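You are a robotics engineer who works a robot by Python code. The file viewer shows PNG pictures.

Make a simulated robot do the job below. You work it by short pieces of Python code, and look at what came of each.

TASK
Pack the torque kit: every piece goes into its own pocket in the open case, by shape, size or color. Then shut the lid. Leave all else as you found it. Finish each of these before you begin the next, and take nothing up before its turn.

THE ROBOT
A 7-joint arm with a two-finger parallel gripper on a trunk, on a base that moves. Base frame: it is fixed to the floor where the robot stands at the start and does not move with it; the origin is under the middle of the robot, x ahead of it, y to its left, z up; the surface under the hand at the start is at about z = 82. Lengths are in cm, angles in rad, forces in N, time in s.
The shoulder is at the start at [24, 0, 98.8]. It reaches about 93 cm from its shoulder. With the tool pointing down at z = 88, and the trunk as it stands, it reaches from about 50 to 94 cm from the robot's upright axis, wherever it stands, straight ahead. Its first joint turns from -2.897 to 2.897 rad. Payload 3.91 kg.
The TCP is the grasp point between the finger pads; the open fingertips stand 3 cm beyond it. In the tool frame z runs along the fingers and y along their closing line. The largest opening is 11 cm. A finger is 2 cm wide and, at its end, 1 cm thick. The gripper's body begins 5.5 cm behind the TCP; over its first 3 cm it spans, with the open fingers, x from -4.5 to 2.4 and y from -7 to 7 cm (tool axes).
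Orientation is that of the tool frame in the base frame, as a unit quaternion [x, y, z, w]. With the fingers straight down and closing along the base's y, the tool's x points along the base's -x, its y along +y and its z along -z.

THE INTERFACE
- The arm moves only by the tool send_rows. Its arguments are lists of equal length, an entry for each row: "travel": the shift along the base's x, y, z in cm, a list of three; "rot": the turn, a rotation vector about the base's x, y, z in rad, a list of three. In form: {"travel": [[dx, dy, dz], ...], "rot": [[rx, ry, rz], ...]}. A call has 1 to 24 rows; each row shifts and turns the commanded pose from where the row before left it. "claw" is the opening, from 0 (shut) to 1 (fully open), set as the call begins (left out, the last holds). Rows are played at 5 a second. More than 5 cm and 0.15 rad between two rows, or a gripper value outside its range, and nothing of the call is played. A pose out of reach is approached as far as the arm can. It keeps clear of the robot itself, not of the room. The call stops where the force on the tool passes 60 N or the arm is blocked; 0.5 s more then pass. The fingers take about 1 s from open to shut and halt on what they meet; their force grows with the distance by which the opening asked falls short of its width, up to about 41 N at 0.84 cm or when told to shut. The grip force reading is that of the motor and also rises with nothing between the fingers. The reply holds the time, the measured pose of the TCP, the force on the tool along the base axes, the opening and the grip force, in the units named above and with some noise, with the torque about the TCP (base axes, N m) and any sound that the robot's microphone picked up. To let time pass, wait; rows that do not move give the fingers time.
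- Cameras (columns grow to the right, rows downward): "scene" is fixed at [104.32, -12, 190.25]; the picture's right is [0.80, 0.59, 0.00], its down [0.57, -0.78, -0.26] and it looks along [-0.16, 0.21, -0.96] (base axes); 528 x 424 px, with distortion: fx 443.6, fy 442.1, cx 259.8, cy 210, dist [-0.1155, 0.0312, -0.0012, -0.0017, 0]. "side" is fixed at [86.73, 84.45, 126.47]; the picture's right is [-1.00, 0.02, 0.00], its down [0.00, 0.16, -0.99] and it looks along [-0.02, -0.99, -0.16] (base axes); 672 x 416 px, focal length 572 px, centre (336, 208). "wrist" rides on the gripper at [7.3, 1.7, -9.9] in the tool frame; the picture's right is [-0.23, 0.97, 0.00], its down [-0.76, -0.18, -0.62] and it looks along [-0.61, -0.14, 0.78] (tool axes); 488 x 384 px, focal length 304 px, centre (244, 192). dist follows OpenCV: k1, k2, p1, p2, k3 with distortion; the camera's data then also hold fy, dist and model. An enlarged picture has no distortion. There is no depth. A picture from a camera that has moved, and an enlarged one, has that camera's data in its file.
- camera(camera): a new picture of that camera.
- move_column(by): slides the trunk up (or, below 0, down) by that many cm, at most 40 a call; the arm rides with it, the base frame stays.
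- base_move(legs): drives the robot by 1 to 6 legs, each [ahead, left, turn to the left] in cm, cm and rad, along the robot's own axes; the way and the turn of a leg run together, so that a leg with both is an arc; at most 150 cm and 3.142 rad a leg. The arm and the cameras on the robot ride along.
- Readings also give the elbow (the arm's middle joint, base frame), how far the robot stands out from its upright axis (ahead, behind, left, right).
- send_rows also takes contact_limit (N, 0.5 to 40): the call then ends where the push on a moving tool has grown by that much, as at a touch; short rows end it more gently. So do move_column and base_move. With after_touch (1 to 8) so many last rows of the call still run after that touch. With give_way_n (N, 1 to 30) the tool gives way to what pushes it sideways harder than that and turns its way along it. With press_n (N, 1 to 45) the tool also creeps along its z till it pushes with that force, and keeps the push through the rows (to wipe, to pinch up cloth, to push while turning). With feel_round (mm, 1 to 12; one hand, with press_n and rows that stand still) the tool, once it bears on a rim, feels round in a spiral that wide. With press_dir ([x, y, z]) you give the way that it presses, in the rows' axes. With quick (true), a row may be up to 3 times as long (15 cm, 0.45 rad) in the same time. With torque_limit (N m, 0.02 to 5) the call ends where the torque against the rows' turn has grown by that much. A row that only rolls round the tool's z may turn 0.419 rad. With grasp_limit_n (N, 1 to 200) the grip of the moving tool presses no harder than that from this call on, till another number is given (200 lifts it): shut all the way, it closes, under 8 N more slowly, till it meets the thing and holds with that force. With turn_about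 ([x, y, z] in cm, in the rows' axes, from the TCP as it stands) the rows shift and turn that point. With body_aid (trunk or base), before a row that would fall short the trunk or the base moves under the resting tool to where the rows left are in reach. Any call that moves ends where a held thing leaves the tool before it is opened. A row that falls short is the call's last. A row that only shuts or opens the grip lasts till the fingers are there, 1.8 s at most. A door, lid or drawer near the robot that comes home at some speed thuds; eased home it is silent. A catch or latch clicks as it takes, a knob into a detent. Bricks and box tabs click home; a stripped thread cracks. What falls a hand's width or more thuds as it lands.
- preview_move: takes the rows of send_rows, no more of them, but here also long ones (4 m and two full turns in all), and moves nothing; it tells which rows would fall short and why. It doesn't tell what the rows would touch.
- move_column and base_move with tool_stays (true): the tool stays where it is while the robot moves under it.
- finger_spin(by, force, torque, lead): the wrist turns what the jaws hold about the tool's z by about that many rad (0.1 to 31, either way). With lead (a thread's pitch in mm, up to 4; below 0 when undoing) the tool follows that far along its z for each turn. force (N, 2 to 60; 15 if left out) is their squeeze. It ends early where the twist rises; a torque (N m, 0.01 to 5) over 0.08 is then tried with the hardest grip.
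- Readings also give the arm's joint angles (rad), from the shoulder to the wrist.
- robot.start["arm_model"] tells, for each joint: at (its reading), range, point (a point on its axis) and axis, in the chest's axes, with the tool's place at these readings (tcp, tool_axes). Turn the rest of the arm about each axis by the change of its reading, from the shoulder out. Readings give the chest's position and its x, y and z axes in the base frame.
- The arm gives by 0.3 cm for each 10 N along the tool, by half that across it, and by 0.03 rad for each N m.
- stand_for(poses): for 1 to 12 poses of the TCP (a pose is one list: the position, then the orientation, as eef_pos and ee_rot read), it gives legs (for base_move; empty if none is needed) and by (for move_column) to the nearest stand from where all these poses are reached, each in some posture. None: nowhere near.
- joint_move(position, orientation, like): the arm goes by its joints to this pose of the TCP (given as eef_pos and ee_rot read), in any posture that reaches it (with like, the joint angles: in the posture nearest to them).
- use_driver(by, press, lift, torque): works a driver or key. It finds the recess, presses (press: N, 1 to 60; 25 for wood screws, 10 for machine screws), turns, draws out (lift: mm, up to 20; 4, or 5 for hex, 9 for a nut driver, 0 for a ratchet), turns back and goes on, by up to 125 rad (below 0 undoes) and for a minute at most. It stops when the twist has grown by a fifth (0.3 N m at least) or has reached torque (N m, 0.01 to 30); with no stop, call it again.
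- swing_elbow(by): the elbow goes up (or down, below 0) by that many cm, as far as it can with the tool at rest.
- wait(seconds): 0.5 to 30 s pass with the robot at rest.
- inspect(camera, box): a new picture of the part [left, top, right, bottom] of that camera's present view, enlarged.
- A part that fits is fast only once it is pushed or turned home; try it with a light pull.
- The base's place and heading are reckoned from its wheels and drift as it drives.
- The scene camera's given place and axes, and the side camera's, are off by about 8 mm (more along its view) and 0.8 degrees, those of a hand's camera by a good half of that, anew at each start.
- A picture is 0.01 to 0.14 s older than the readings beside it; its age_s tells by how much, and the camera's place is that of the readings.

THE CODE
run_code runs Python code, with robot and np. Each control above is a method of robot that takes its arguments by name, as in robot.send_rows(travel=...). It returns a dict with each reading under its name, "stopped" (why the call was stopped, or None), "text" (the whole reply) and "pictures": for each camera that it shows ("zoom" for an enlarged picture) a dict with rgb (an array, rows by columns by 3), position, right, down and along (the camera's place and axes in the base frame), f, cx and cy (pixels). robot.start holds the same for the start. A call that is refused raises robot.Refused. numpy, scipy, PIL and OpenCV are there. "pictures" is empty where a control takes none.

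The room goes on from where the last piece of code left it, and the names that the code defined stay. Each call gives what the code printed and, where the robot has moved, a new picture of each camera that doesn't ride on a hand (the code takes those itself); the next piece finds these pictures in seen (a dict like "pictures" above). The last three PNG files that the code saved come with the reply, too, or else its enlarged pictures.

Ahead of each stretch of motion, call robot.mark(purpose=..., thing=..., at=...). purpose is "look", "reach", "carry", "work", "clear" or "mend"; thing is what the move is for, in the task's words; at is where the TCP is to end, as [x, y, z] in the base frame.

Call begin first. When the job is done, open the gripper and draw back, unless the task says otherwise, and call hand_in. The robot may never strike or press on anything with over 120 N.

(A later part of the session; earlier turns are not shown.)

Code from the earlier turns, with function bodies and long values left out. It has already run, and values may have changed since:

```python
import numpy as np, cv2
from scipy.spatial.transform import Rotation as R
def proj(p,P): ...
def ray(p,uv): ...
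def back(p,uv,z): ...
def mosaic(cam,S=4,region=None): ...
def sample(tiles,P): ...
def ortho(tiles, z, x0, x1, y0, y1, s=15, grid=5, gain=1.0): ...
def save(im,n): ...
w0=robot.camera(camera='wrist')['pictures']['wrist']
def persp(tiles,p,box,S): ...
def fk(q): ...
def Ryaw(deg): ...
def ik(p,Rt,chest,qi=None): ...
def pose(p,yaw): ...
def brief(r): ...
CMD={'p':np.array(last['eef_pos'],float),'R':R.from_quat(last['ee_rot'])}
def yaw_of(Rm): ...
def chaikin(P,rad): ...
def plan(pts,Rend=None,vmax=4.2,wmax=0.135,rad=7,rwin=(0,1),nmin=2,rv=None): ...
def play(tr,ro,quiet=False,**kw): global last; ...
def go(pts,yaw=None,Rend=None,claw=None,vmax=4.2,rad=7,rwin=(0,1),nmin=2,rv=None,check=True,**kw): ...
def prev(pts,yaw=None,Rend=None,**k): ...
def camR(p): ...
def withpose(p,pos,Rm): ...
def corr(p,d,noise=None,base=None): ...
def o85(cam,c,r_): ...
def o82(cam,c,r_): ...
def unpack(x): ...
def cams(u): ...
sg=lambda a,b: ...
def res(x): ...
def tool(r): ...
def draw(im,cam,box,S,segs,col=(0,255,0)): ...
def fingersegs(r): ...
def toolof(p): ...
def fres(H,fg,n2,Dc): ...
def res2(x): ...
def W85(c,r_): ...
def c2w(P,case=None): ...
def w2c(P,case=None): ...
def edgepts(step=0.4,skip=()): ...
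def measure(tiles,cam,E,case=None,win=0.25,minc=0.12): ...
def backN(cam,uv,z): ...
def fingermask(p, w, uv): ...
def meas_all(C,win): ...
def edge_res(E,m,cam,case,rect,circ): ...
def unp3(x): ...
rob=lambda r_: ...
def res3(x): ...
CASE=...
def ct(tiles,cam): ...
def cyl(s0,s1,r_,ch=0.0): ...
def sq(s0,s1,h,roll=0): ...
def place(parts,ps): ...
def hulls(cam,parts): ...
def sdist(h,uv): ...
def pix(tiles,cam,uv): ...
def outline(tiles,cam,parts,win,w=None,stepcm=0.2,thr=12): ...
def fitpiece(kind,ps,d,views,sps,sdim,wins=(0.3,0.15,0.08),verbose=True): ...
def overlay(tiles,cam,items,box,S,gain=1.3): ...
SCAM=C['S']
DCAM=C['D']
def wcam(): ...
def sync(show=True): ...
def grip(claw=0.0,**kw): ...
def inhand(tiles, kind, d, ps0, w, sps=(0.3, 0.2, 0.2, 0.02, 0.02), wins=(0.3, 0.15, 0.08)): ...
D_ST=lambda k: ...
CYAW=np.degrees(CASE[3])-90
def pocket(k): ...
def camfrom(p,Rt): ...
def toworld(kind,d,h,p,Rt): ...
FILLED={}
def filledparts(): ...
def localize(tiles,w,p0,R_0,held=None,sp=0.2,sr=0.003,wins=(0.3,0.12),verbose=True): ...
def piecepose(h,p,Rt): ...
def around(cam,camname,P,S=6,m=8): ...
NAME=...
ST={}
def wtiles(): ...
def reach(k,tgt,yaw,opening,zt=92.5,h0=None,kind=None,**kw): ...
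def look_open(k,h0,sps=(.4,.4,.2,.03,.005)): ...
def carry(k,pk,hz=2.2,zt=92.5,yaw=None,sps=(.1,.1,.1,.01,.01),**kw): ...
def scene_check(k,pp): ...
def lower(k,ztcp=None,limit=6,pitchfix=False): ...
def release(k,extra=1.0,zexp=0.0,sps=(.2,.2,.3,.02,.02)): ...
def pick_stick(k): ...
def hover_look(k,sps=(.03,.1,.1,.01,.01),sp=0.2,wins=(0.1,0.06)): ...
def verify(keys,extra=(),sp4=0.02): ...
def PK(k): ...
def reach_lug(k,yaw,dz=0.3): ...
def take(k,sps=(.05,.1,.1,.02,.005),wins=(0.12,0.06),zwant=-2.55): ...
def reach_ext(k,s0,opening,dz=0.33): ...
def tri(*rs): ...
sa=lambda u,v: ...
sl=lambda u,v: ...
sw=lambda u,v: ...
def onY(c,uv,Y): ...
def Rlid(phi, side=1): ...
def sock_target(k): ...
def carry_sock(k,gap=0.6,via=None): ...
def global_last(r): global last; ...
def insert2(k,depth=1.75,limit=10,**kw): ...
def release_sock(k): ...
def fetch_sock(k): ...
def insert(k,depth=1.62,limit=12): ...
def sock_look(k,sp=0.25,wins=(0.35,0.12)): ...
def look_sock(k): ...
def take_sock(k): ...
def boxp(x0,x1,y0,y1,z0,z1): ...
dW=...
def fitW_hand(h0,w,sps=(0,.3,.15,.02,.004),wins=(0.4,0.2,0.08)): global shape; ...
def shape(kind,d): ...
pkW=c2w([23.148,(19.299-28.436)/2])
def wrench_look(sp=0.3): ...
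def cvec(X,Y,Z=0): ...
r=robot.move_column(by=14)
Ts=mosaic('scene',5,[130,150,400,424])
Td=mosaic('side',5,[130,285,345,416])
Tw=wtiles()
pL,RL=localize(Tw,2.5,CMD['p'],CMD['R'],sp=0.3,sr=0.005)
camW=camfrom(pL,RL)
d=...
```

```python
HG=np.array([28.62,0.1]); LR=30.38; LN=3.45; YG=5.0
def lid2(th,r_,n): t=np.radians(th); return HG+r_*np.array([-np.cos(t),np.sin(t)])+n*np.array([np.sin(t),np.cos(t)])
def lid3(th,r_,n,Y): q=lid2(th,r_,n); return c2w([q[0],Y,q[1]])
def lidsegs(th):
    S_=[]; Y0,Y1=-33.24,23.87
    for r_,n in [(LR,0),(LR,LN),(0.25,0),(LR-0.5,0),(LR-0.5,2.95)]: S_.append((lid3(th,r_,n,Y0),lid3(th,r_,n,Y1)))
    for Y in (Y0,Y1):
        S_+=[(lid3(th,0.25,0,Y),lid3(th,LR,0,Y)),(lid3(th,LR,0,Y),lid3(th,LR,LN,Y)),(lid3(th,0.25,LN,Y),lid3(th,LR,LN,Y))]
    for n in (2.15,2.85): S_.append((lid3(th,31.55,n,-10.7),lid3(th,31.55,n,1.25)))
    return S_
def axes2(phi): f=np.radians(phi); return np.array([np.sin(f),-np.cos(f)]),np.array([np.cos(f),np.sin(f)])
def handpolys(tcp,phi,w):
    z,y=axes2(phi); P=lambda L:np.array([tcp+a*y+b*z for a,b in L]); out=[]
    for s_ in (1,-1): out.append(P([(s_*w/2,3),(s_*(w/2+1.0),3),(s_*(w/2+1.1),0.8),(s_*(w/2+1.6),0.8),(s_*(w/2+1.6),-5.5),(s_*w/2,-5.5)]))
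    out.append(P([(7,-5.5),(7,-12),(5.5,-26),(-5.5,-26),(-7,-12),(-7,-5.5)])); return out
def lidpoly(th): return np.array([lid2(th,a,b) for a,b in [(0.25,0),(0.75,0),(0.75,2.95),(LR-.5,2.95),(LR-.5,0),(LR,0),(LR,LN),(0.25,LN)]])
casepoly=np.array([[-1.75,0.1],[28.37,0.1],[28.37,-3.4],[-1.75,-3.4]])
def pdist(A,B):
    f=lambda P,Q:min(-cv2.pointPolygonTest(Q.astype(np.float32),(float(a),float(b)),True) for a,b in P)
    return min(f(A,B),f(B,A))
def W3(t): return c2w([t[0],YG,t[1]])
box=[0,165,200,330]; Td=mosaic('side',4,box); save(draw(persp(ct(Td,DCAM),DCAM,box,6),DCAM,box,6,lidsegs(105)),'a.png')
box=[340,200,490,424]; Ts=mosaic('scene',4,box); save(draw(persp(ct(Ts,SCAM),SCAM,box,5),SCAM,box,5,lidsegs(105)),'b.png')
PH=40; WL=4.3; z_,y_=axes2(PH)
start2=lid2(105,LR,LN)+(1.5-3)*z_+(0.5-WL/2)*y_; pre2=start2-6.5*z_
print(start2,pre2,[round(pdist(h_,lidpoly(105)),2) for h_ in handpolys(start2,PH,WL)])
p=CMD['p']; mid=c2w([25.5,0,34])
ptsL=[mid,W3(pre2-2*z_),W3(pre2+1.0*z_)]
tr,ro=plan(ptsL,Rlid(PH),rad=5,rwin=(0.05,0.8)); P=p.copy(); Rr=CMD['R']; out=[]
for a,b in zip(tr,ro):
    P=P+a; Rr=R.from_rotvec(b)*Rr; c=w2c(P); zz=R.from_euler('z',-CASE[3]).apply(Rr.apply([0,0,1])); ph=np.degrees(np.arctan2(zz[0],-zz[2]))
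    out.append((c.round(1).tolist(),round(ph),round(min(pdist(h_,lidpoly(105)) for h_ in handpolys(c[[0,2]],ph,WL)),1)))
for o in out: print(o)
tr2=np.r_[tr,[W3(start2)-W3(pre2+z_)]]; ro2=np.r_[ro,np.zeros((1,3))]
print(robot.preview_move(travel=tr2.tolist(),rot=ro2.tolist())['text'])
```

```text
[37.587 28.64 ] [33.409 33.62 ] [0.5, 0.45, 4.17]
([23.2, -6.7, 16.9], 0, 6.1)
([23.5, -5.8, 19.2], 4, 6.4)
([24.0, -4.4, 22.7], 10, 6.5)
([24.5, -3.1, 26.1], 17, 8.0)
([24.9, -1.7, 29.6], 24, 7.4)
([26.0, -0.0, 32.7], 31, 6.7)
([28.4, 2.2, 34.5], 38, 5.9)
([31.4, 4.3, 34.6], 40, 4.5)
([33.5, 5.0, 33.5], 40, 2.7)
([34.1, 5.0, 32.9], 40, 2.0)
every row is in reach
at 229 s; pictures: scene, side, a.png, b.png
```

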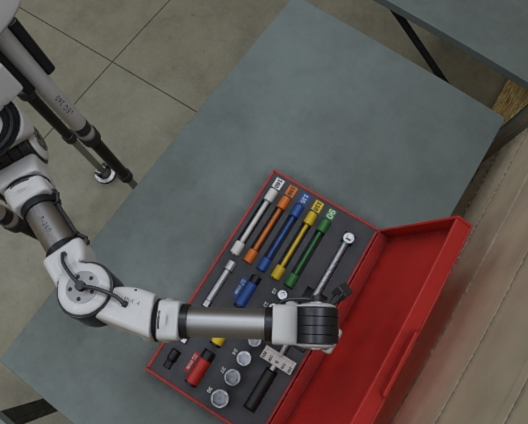

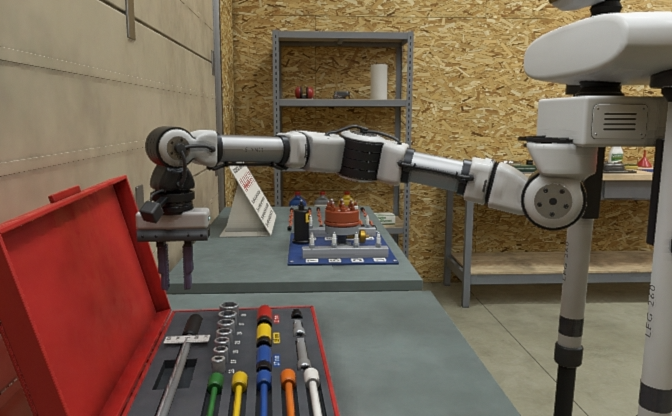

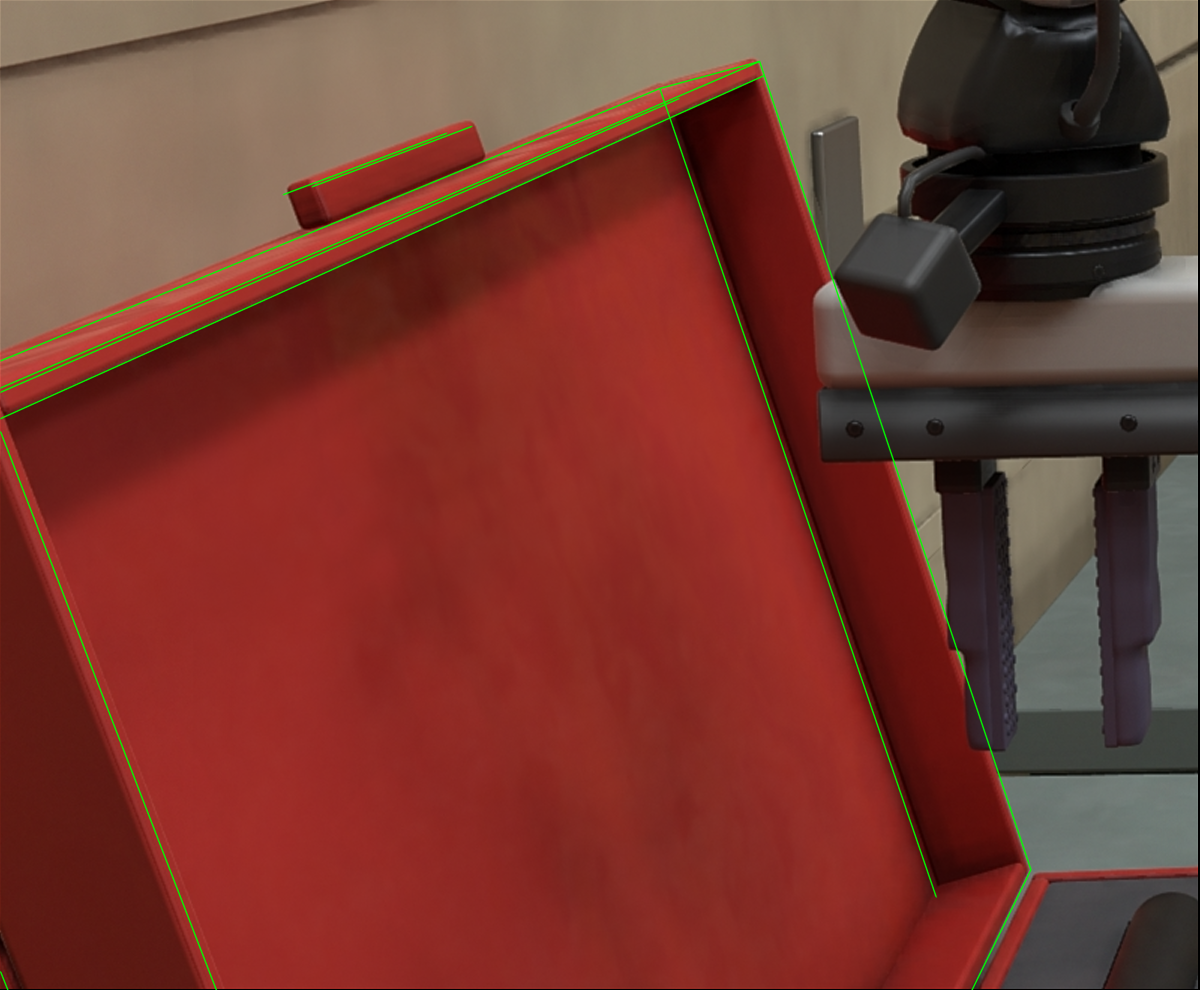

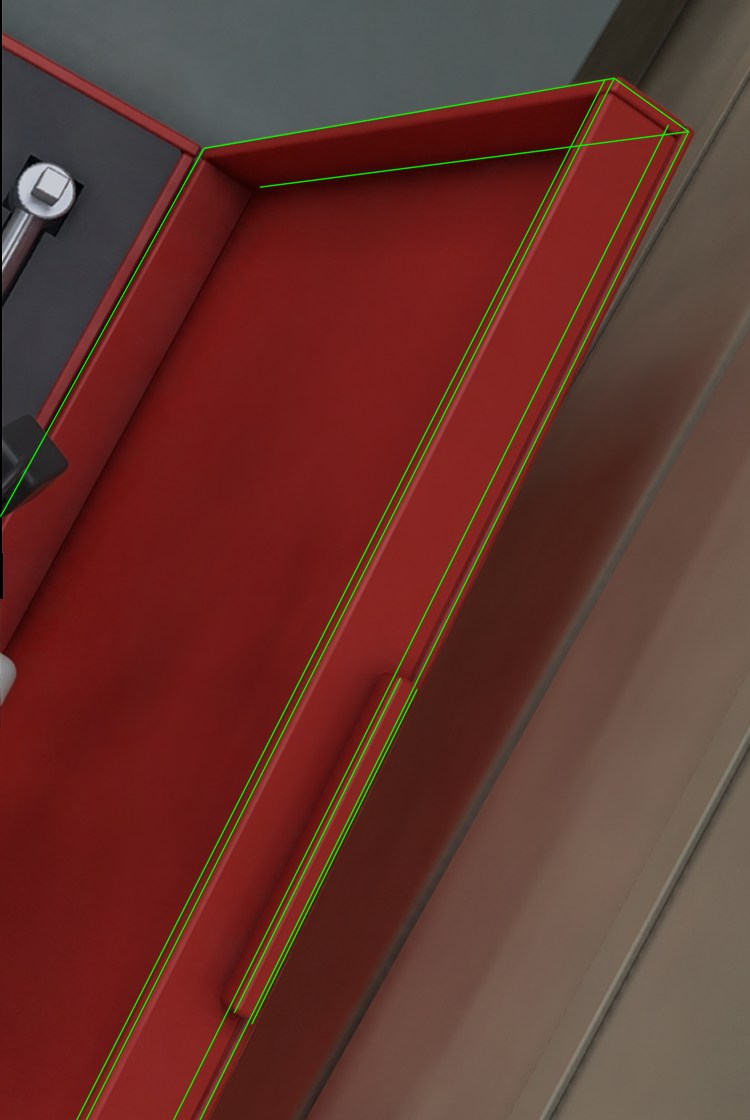

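```python
LR=30.46; LN=3.5; HG=np.array([28.67,0.1]); TH0=105.1
start2=lid2(TH0,LR,LN)+(1.55-3)*z_+(0.5-WL/2)*y_; pre2=start2-4.6*z_
robot.mark(purpose='reach',thing='lid',at=W3(start2).tolist())
r=go([mid,W3(pre2-3.5*z_),W3(pre2)],Rend=Rlid(PH),rad=5,rwin=(0.05,0.8),claw=WL/11)
def handsegs(p,Rt,w):
    segs=[]
    for s_ in (1,-1):
        c=[np.array([a,s_*b,3]) for a,b in [(1,w/2),(1,w/2+1),(-1,w/2+1),(-1,w/2)]]
        for i in range(4): segs+=[(p+Rt.apply(c[i]),p+Rt.apply(c[(i+1)%4])),(p+Rt.apply(c[i]),p+Rt.apply(c[i]-[0,0,2]))]
    return segs
def lidview(th,w,extra=()):
    p,Rt=CMD['p'],CMD['R']; uv=proj(DCAM,p); box=[max(0,uv[0]-60),max(0,uv[1]-50),max(0,uv[0]-60)+130,min(416,max(0,uv[1]-50)+100)]
    Td=mosaic('side',6,[box[0],min(box[1],346),box[2],box[3]]); im=persp(ct(Td,DCAM),DCAM,box,9); im=(255*(im/255.)**(1/1.3)).astype(np.uint8)
    im=draw(im,DCAM,box,9,lidsegs(th)); im=draw(im,DCAM,box,9,handsegs(p,Rt,w),(0,255,255)); save(im,'a.png')
    Tw=wtiles(); cam=camfrom(p,Rt); box=[0,0,488,300]; im=persp(ct(Tw,cam),cam,box,2.4); segs=[]
    for r_,n in [(LR,0),(LR,LN)]: segs.append((lid3(th,r_,n,YG-12),lid3(th,r_,n,YG+6)))
    segs.append((c2w([-1.75,YG-12,0.1]),c2w([-1.75,YG+6,0.1]))) if th<20 else None
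    save(draw(im,cam,box,2.4,segs),'b.png')
lidview(TH0,WL)
```

```text
t 231.6 pos [120.95, 5.55, 117.58] err [-0.16  0.01  0.02] [0.001 0.005 0.006] yaw -84.5 F [0.9, 0.3, -0.7] T [0.0, 0.01, -0.02] w 4.32 gf 0.1
    q [0.134, 1.888, -1.543, 0.81, -1.756, 1.239, -0.934] elbow [78.9, -15.89, 124.43] chest [34.8, -14.91, 113.04] ["joints allow a turn about the tool's z of: [4.014, -1.92]"]
at 232 s; pictures: scene, side, a.png, b.png
```

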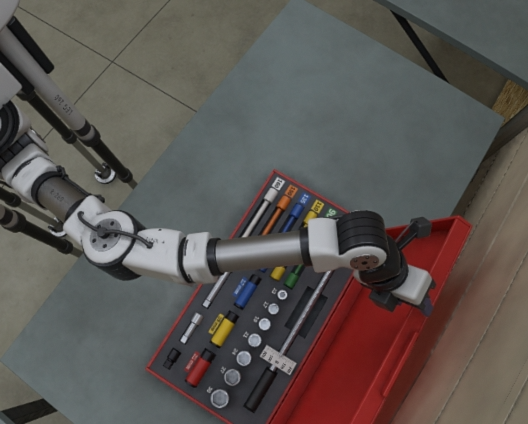

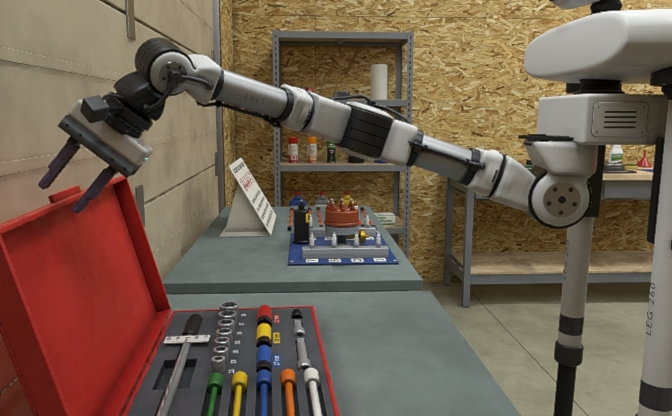

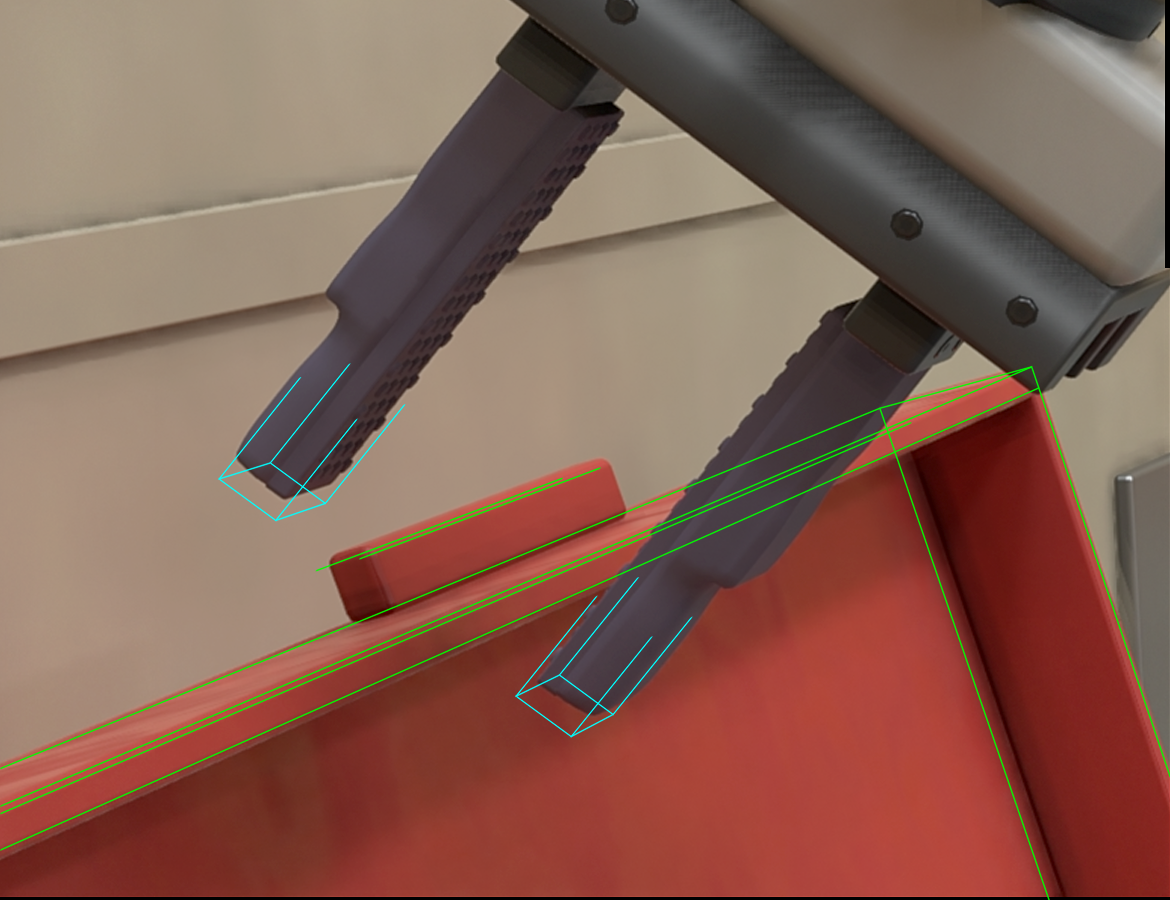

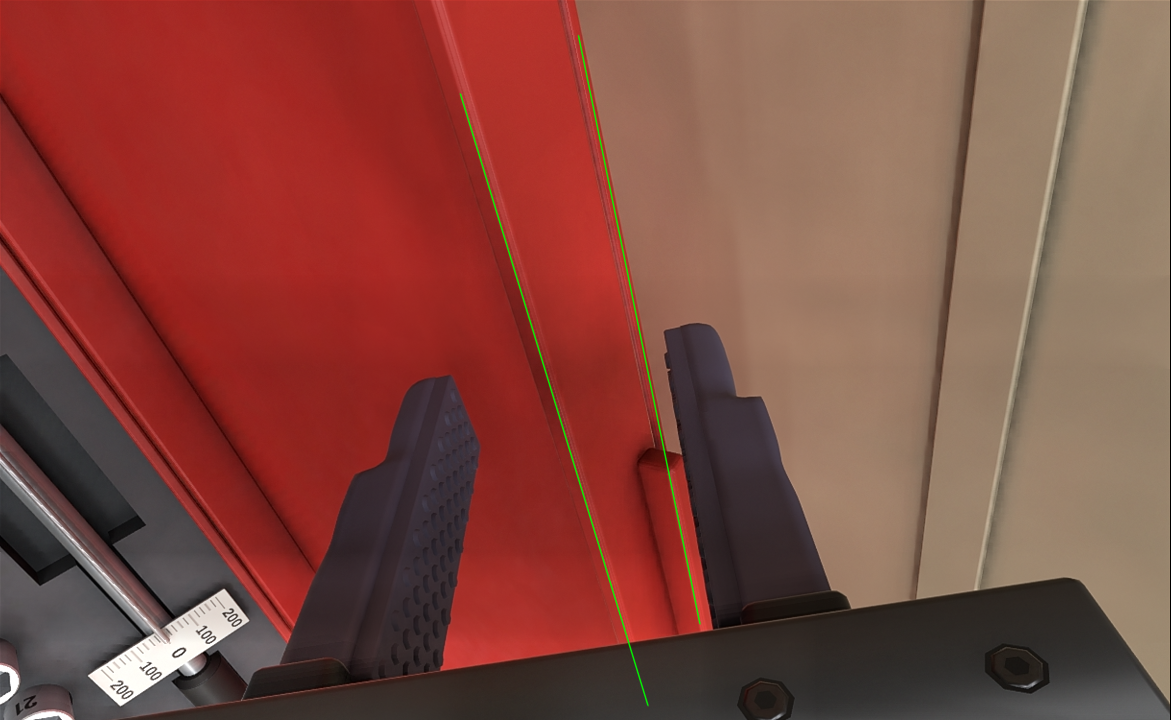

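```python
CMD['p']=CMD['p']+cvec(-0.33*z_[0],0,-0.33*z_[1])
def tcpB(th,e,w,phi=40): z,y=axes2(phi); return lid2(th,LR,LN)+(e-3)*z-(w/2)*y
def tcpA(th,e,w,phi=40): z,y=axes2(phi); return lid2(th,LR,0)+(e-3)*z+(w/2)*y
way=[pre2+1.6*z_,pre2+3.2*z_,start2]
P=np.array([CMD['p']]+[W3(q) for q in way])
robot.mark(purpose='reach',thing='lid',at=P[-1].tolist())
r=play(np.diff(P,axis=0),np.zeros((3,3)),contact_limit=4); assert not r['stopped']
way=[tcpB(TH0,1.55,WL),tcpB(103,1.55,WL),tcpB(101,1.53,WL),tcpB(99,1.5,WL)]
P=np.array([CMD['p']]+[W3(q) for q in way])
robot.mark(purpose='work',thing='lid',at=W3(tcpA(1,0.3,7,45)).tolist())
r=play(np.diff(P,axis=0),np.zeros((4,3)),contact_limit=18)
lidview(99,WL)
```

```text
t 234.1 pos [124.37, 5.95, 113.8] err [ 0.32  0.15 -0.23] [0.001 0.008 0.006] yaw -84.5 F [0.1, 0.6, 0.0] T [0.0, 0.0, -0.01] w 4.32 gf 0.0
    q [0.009, 1.813, -1.567, 0.564, -1.766, 1.162, -1.056] elbow [79.68, -11.55, 121.75] chest [34.81, -14.9, 113.03] ["joints allow a turn about the tool's z of: [4.014, -1.92]"]
t 236.0 pos [120.81, 5.54, 114.67] err [ 0.25  0.05 -0.12] [0.003 0.006 0.007] yaw -84.5 F [1.2, 0.1, 1.5] T [0.0, -0.03, -0.02] w 4.34 gf 0.9
    q [0.173, 1.855, -1.566, 0.894, -1.778, 1.201, -0.874] elbow [79.37, -17.07, 123.23] chest [34.8, -14.91, 113.04] ["joints allow a turn about the tool's z of: [4.014, -2.094]"]
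at 236 s; pictures: scene, side, a.png, b.png
```

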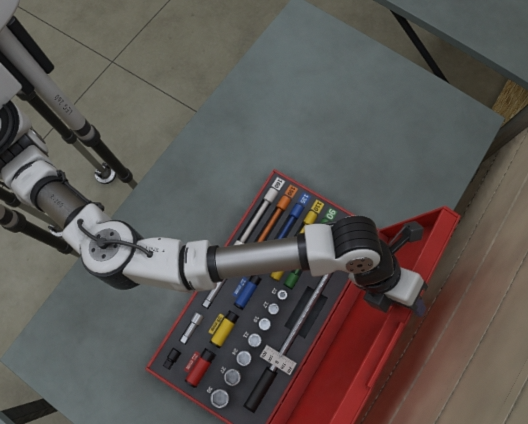

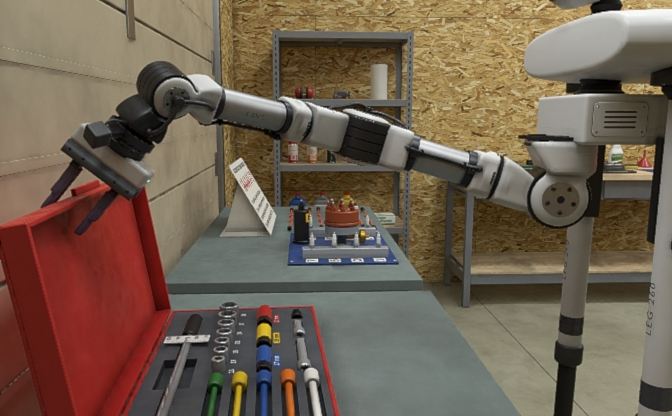

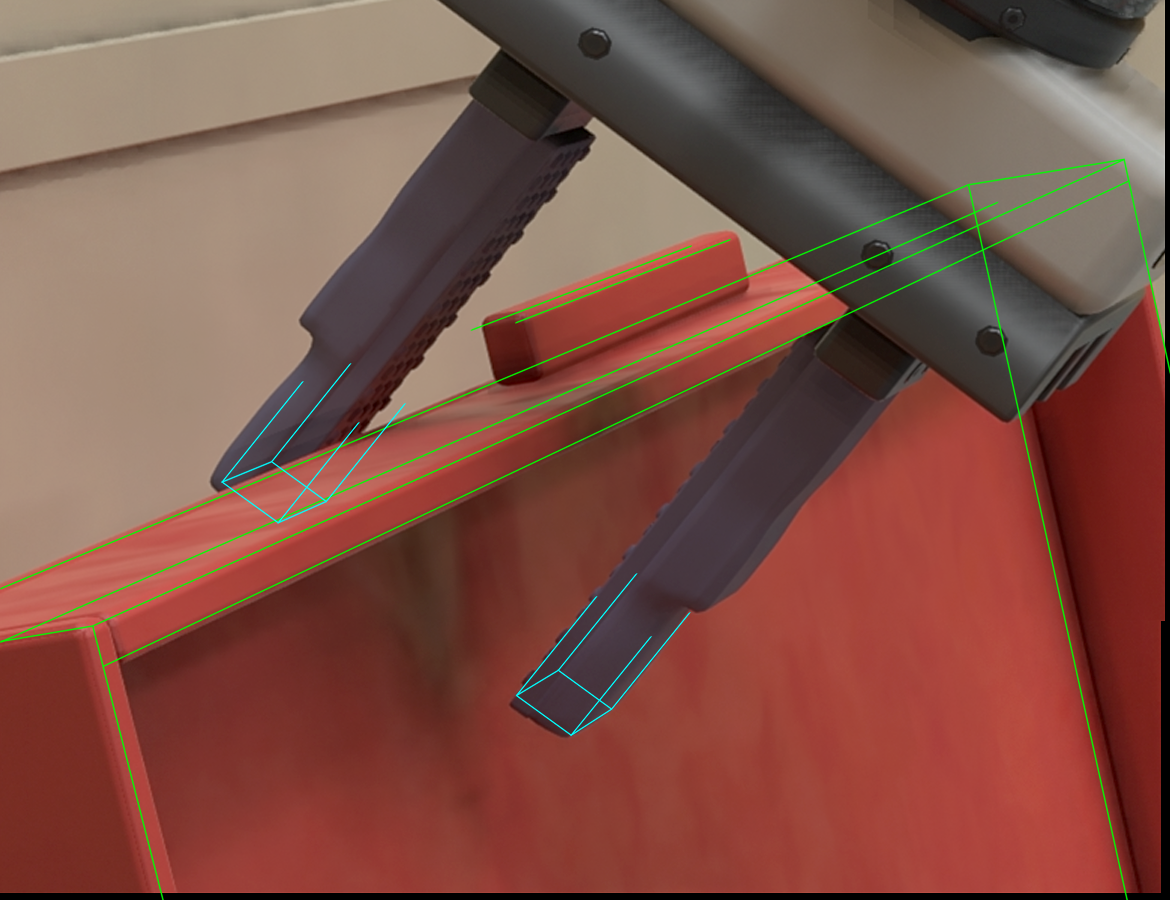

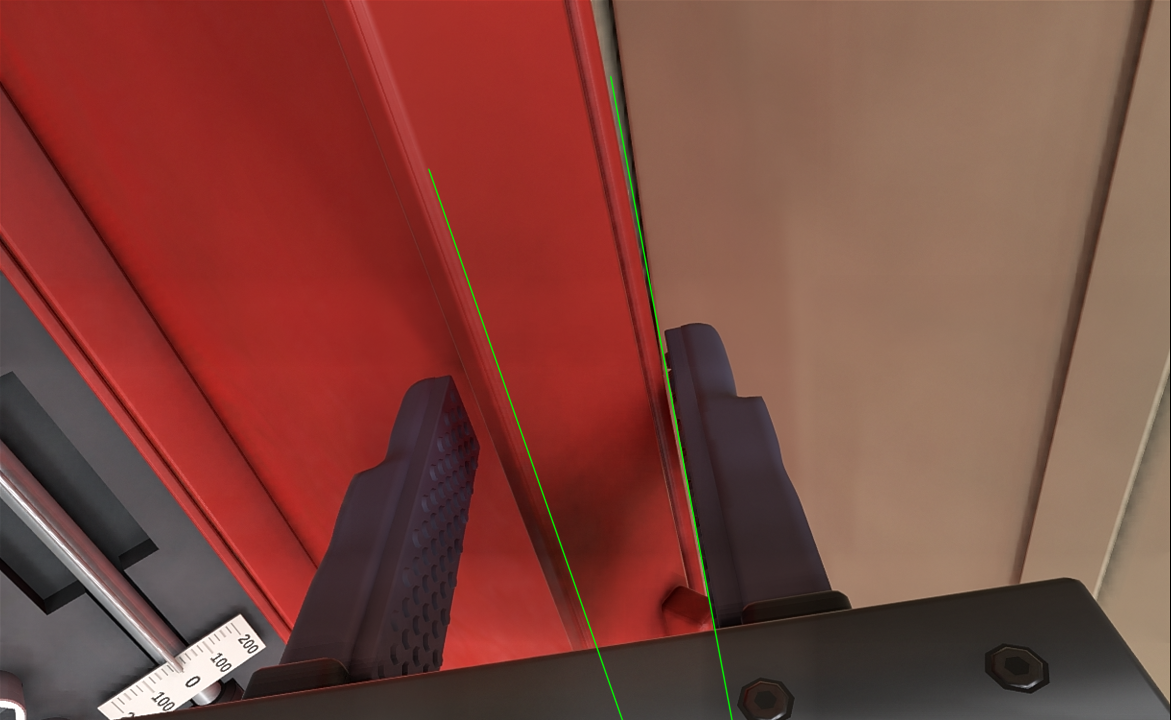

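```python
def cage(th,phi,w,b,eA):
    z,y=axes2(phi); al=np.radians(phi-(90-th)); yy=(1-b)*(LN*np.cos(al)-w/2)+b*w/2
    return lid2(th,LR,0)+(eA-3)*z+yy*y
ths=[98,96,93.5,90.5,87.5,84.5,81.5,78.5,75.5,72,68,64,60,56,53,51,50]
way=[]
for th in ths:
    al=np.radians(40-(90-th)); way.append(cage(th,40,WL,np.clip((84-th)/20,0,1),1.5+LN*np.sin(al)+0.4*np.clip((80-th)/30,0,1)))
P=np.array([CMD['p']]+[W3(q) for q in way]); tr=np.diff(P,axis=0); print(np.linalg.norm(tr,axis=1).round(1))
pv=robot.preview_move(travel=tr.tolist(),rot=np.zeros_like(tr).tolist())['text']; print(pv); assert 'every row' in pv
robot.mark(purpose='work',thing='lid',at=W3(tcpA(1,0.3,7,45)).tolist())
r=play(tr,np.zeros_like(tr))
lidview(50,WL)
```

```text
[0.5 1.1 1.3 1.6 1.6 1.6 1.5 1.5 1.5 1.7 2.  2.  2.2 2.2 1.6 1.1 0.5]
every row is in reach
t 239.8 pos [96.7, 3.41, 110.71] err [ 0.3   0.08 -0.33] [-0.001  0.005  0.003] yaw -84.7 F [-0.4, -1.0, -0.6] T [0.0, 0.04, 0.02] w 4.33 gf 0.6
    q [0.658, 1.909, -1.41, 2.016, -1.878, 1.389, -0.208] elbow [73.69, -32.77, 125.38] chest [34.97, -14.86, 112.9] ["joints allow a turn about the tool's z of: [3.491, -2.793]"]
at 240 s; pictures: scene, side, a.png, b.png
```

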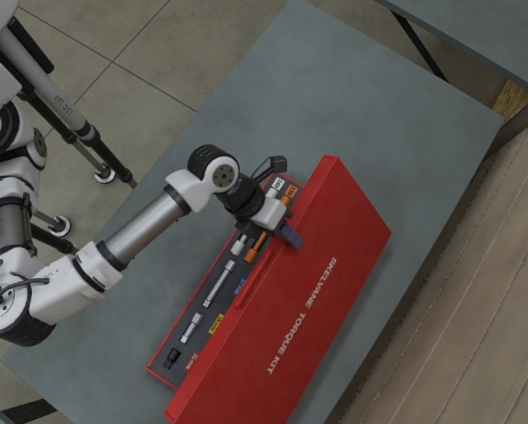

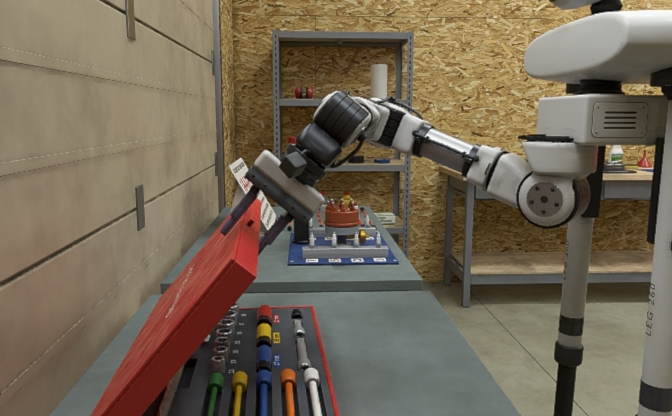

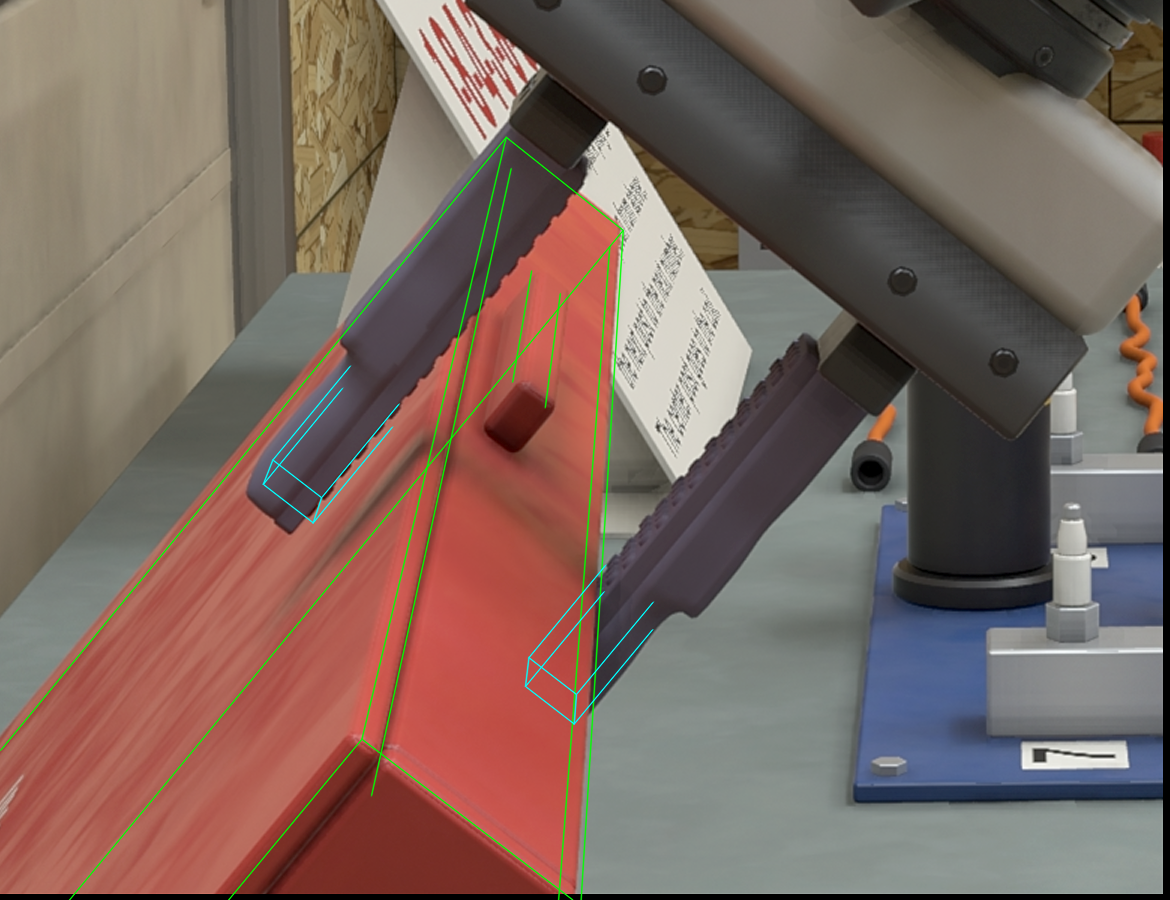

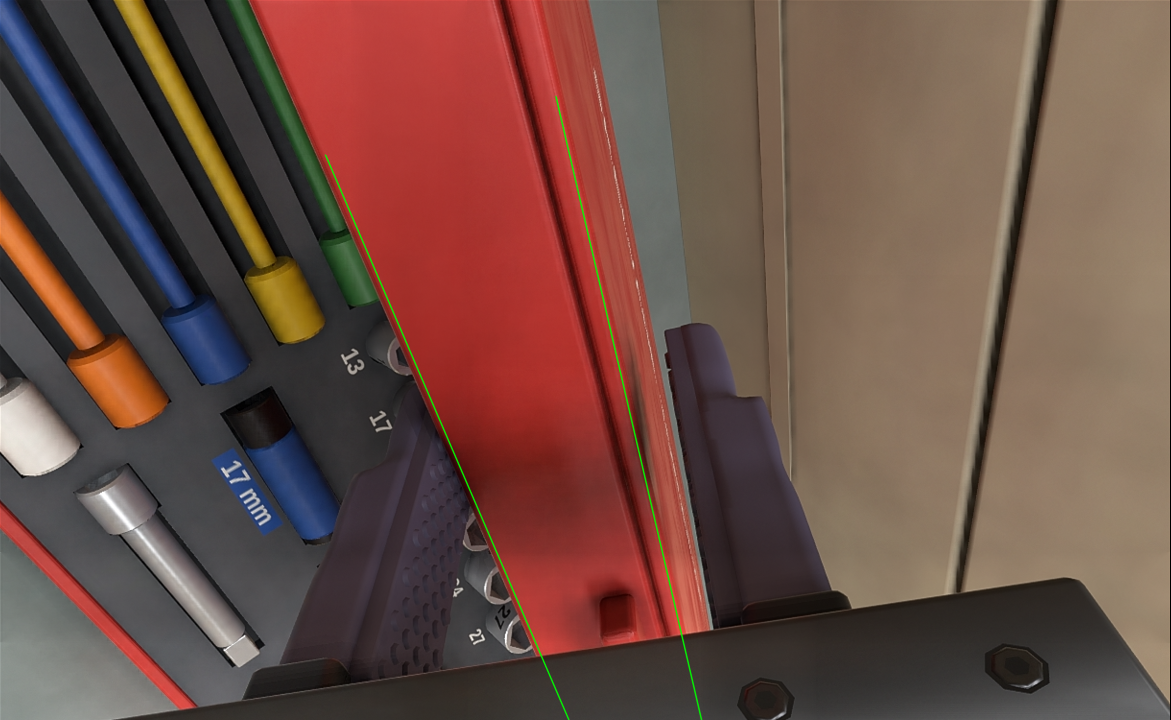

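```python
CMD['p']=CMD['p']+np.array([0.27,0.04,-0.22])
ths=np.array([48.5,46,42.5,39,35,31,27,23,19,15.5,12,9,6.5,4.8,4.0]); W2=7.0
way=[];phs=[40]
for i,th in enumerate(ths):
    f=(50-th)/46; ph=40+5*f; phs.append(ph); w=WL+(W2-WL)*min(1,(i+1)/5); way.append(tcpA(th,2.1-1.15*f,w,ph))
    print(th,[round(pdist(h_,lidpoly(th)),2) for h_ in handpolys(way[-1],ph,w)],round(min(pdist(h_,casepoly) for h_ in handpolys(way[-1],ph,w)),2),end=' | ')
P=np.array([CMD['p']]+[W3(q) for q in way]); tr=np.diff(P,axis=0)
ro=np.array([(Rlid(b)*Rlid(a).inv()).as_rotvec() for a,b in zip(phs[:-1],phs[1:])])
back_=W3(tcpA(0.3,-4,W2,45))-P[-1]
pv=robot.preview_move(travel=np.r_[tr,[back_]].tolist(),rot=np.r_[ro,np.zeros((1,3))].tolist())['text']; print(pv); assert 'every row' in pv
robot.mark(purpose='work',thing='lid',at=P[-1].tolist())
r=play(tr,ro,claw=W2/11)
lidview(4,W2)
```

```text
48.5 [1.29, -0.0, 6.36] 20.59 | 46.0 [1.75, 0.0, 6.28] 19.74 | 42.5 [2.16, 0.0, 6.18] 18.48 | 39.0 [2.55, -0.0, 6.08] 17.14 | 35.0 [2.91, 0.0, 5.97] 15.52 | 31.0 [2.72, 0.0, 5.86] 13.81 | 27.0 [2.52, -0.0, 5.75] 12.03 | 23.0 [2.31, -0.0, 5.65] 10.18 | 19.0 [2.09, -0.0, 5.55] 8.27 | 15.5 [1.88, -0.0, 5.47] 6.55 | 12.0 [1.67, -0.0, 5.4] 4.81 | 9.0 [1.48, -0.0, 5.34] 3.3 | 6.5 [1.32, 0.0, 5.3] 2.03 | 4.8 [1.21, 0.0, 5.27] 1.16 | 4.0 [1.16, 0.0, 5.25] 0.75 | every row is in reach
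t 243.0 pos [85.75, 2.37, 91.47] err [ 0.02 -0.   -0.07] [-0.004  0.01   0.001] yaw -84.8 F [-0.8, -0.5, -2.3] T [0.05, -0.04, -0.02] w 7.07 gf 0.7
    q [0.632, 1.71, -1.854, 2.431, -2.47, 1.463, 0.302] elbow [75.93, -33.11, 116.87] chest [34.97, -14.98, 112.81] ["joints allow a turn about the tool's z of: [3.316, -3.665]"]
at 243 s; pictures: scene, side, a.png, b.png
```

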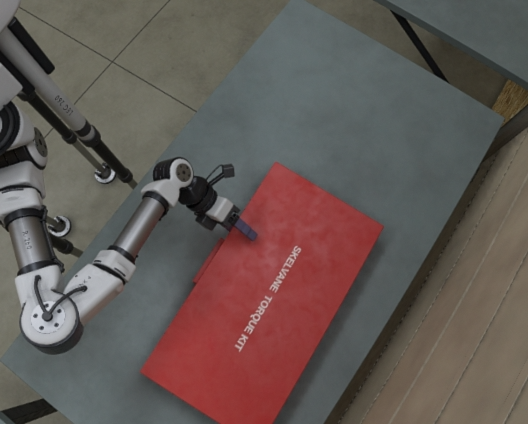

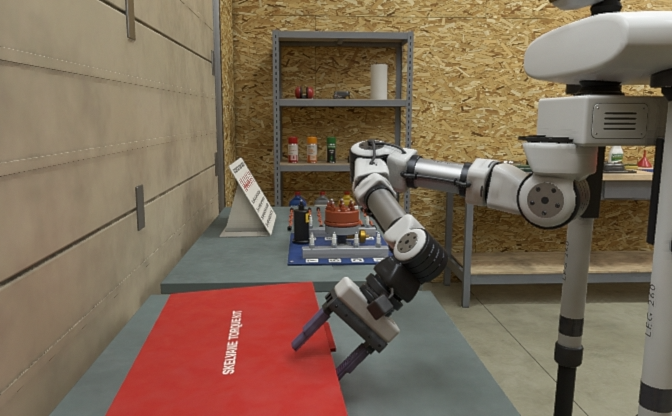

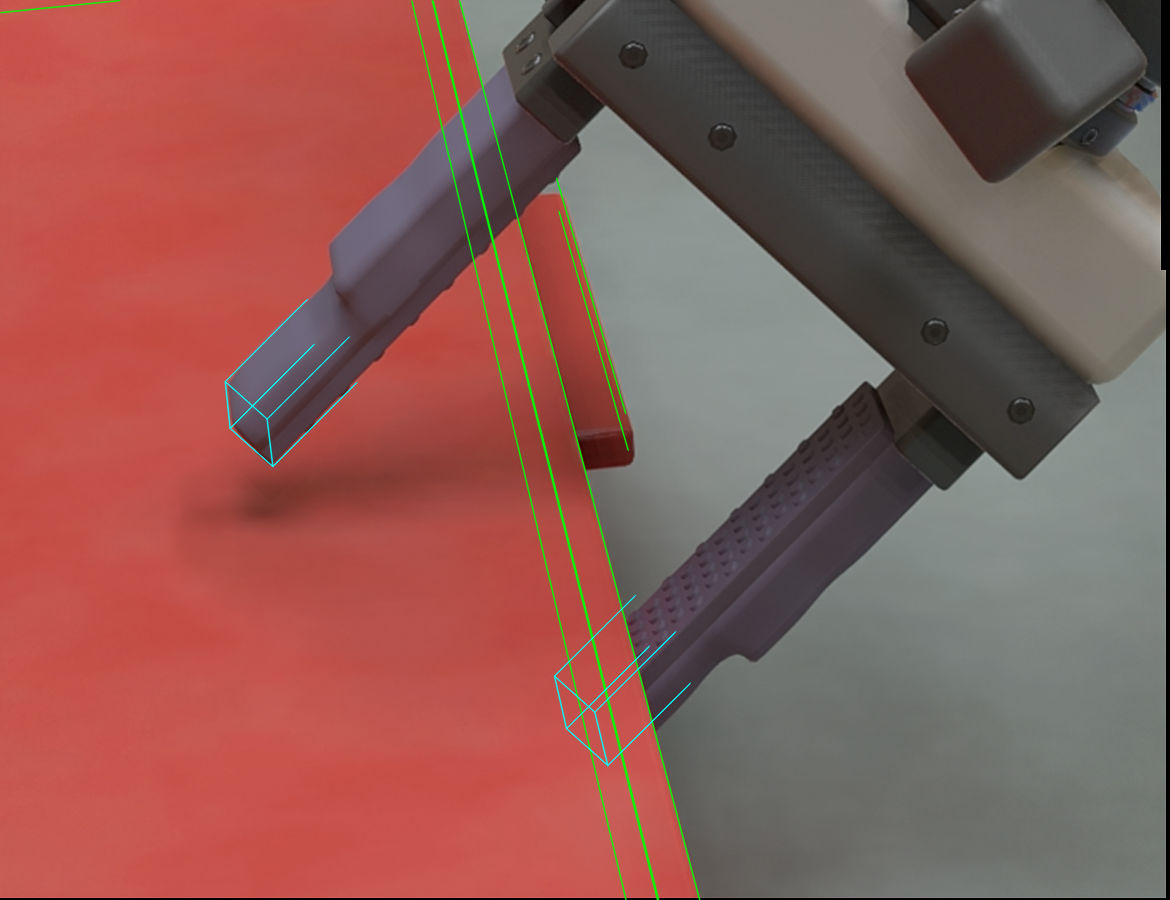

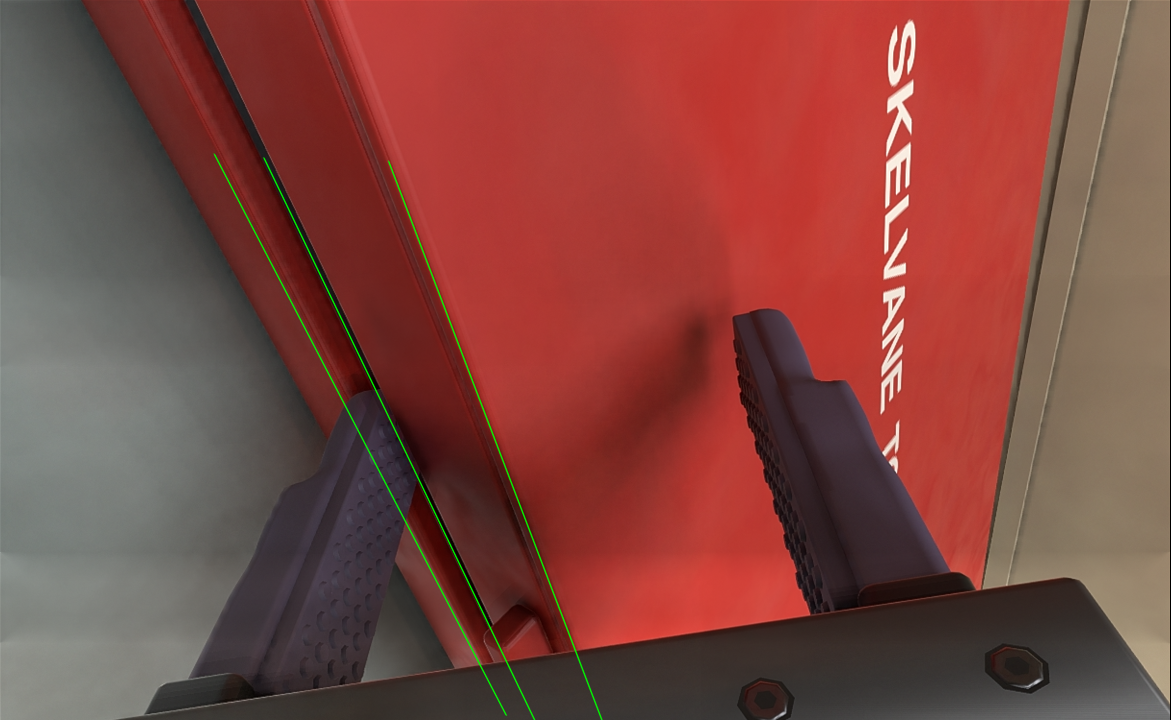

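```python
way=[tcpA(th,e_,W2,45) for th,e_ in [(3.3,0.82),(2.6,0.65),(2.0,0.5),(1.5,0.35),(1.1,0.2),(0.8,0.05),(0.55,-0.15),(0.4,-0.45),(0.4,-0.9)]]
P=np.array([CMD['p']]+[W3(q) for q in way]); tr=np.diff(P,axis=0)
robot.mark(purpose='work',thing='lid',at=P[-1].tolist())
r=play(tr,np.zeros_like(tr),contact_limit=10); print(r['text'])
lidview(0,W2)
Tz=mosaic('wrist',4,[0,0,240,300]); im=persp(ct(Tz,w0),w0,[20,0,240,290],4); save((255*(im/255.)**(1/1.4)).astype(np.uint8),'c.png')
```

```text
t 245.3 pos [84.45, 2.34, 90.94] err [0.1  0.09 0.01] [0.003 0.001 0.001] yaw -84.9 F [0.0, -0.1, 0.2] T [0.0, -0.02, 0.01] w 7.03 gf 0.0
    q [0.627, 1.698, -1.876, 2.466, -2.503, 1.494, 0.337] elbow [76.18, -33.4, 116.33] chest [34.95, -14.98, 112.81] ["joints allow a turn about the tool's z of: [3.316, -3.665]"]
time: 245.3
eef_pos: [84.45, 2.34, 90.94]
ee_rot: [0.624, 0.682, 0.283, 0.257]
force: [0.0, -0.1, 0.2]
ft_torque: [0.0, -0.02, 0.01]
gripper_width: 7.03
gripper_force: 0.0
joint angles: [0.627, 1.698, -1.876, 2.466, -2.503, 1.494, 0.337]
elbow: [76.18, -33.4, 116.33]
joints allow a turn about the tool's z of: [3.316, -3.665]
trunk travel left (down, up): [-64.4, 3.8]
robot x, y, heading: [20.86, -15.33, 0.003]
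stands out: [68.9, 34.0, 34.0, 34.0]
chest position: [34.95, -14.98, 112.81]
chest axes: [[1.0, 0.0052, 0.0], [-0.0052, 1.0, 0.0], [0.0, 0.0, 1.0]]
at 245 s; pictures: scene, side, a.png, b.png, c.png
```

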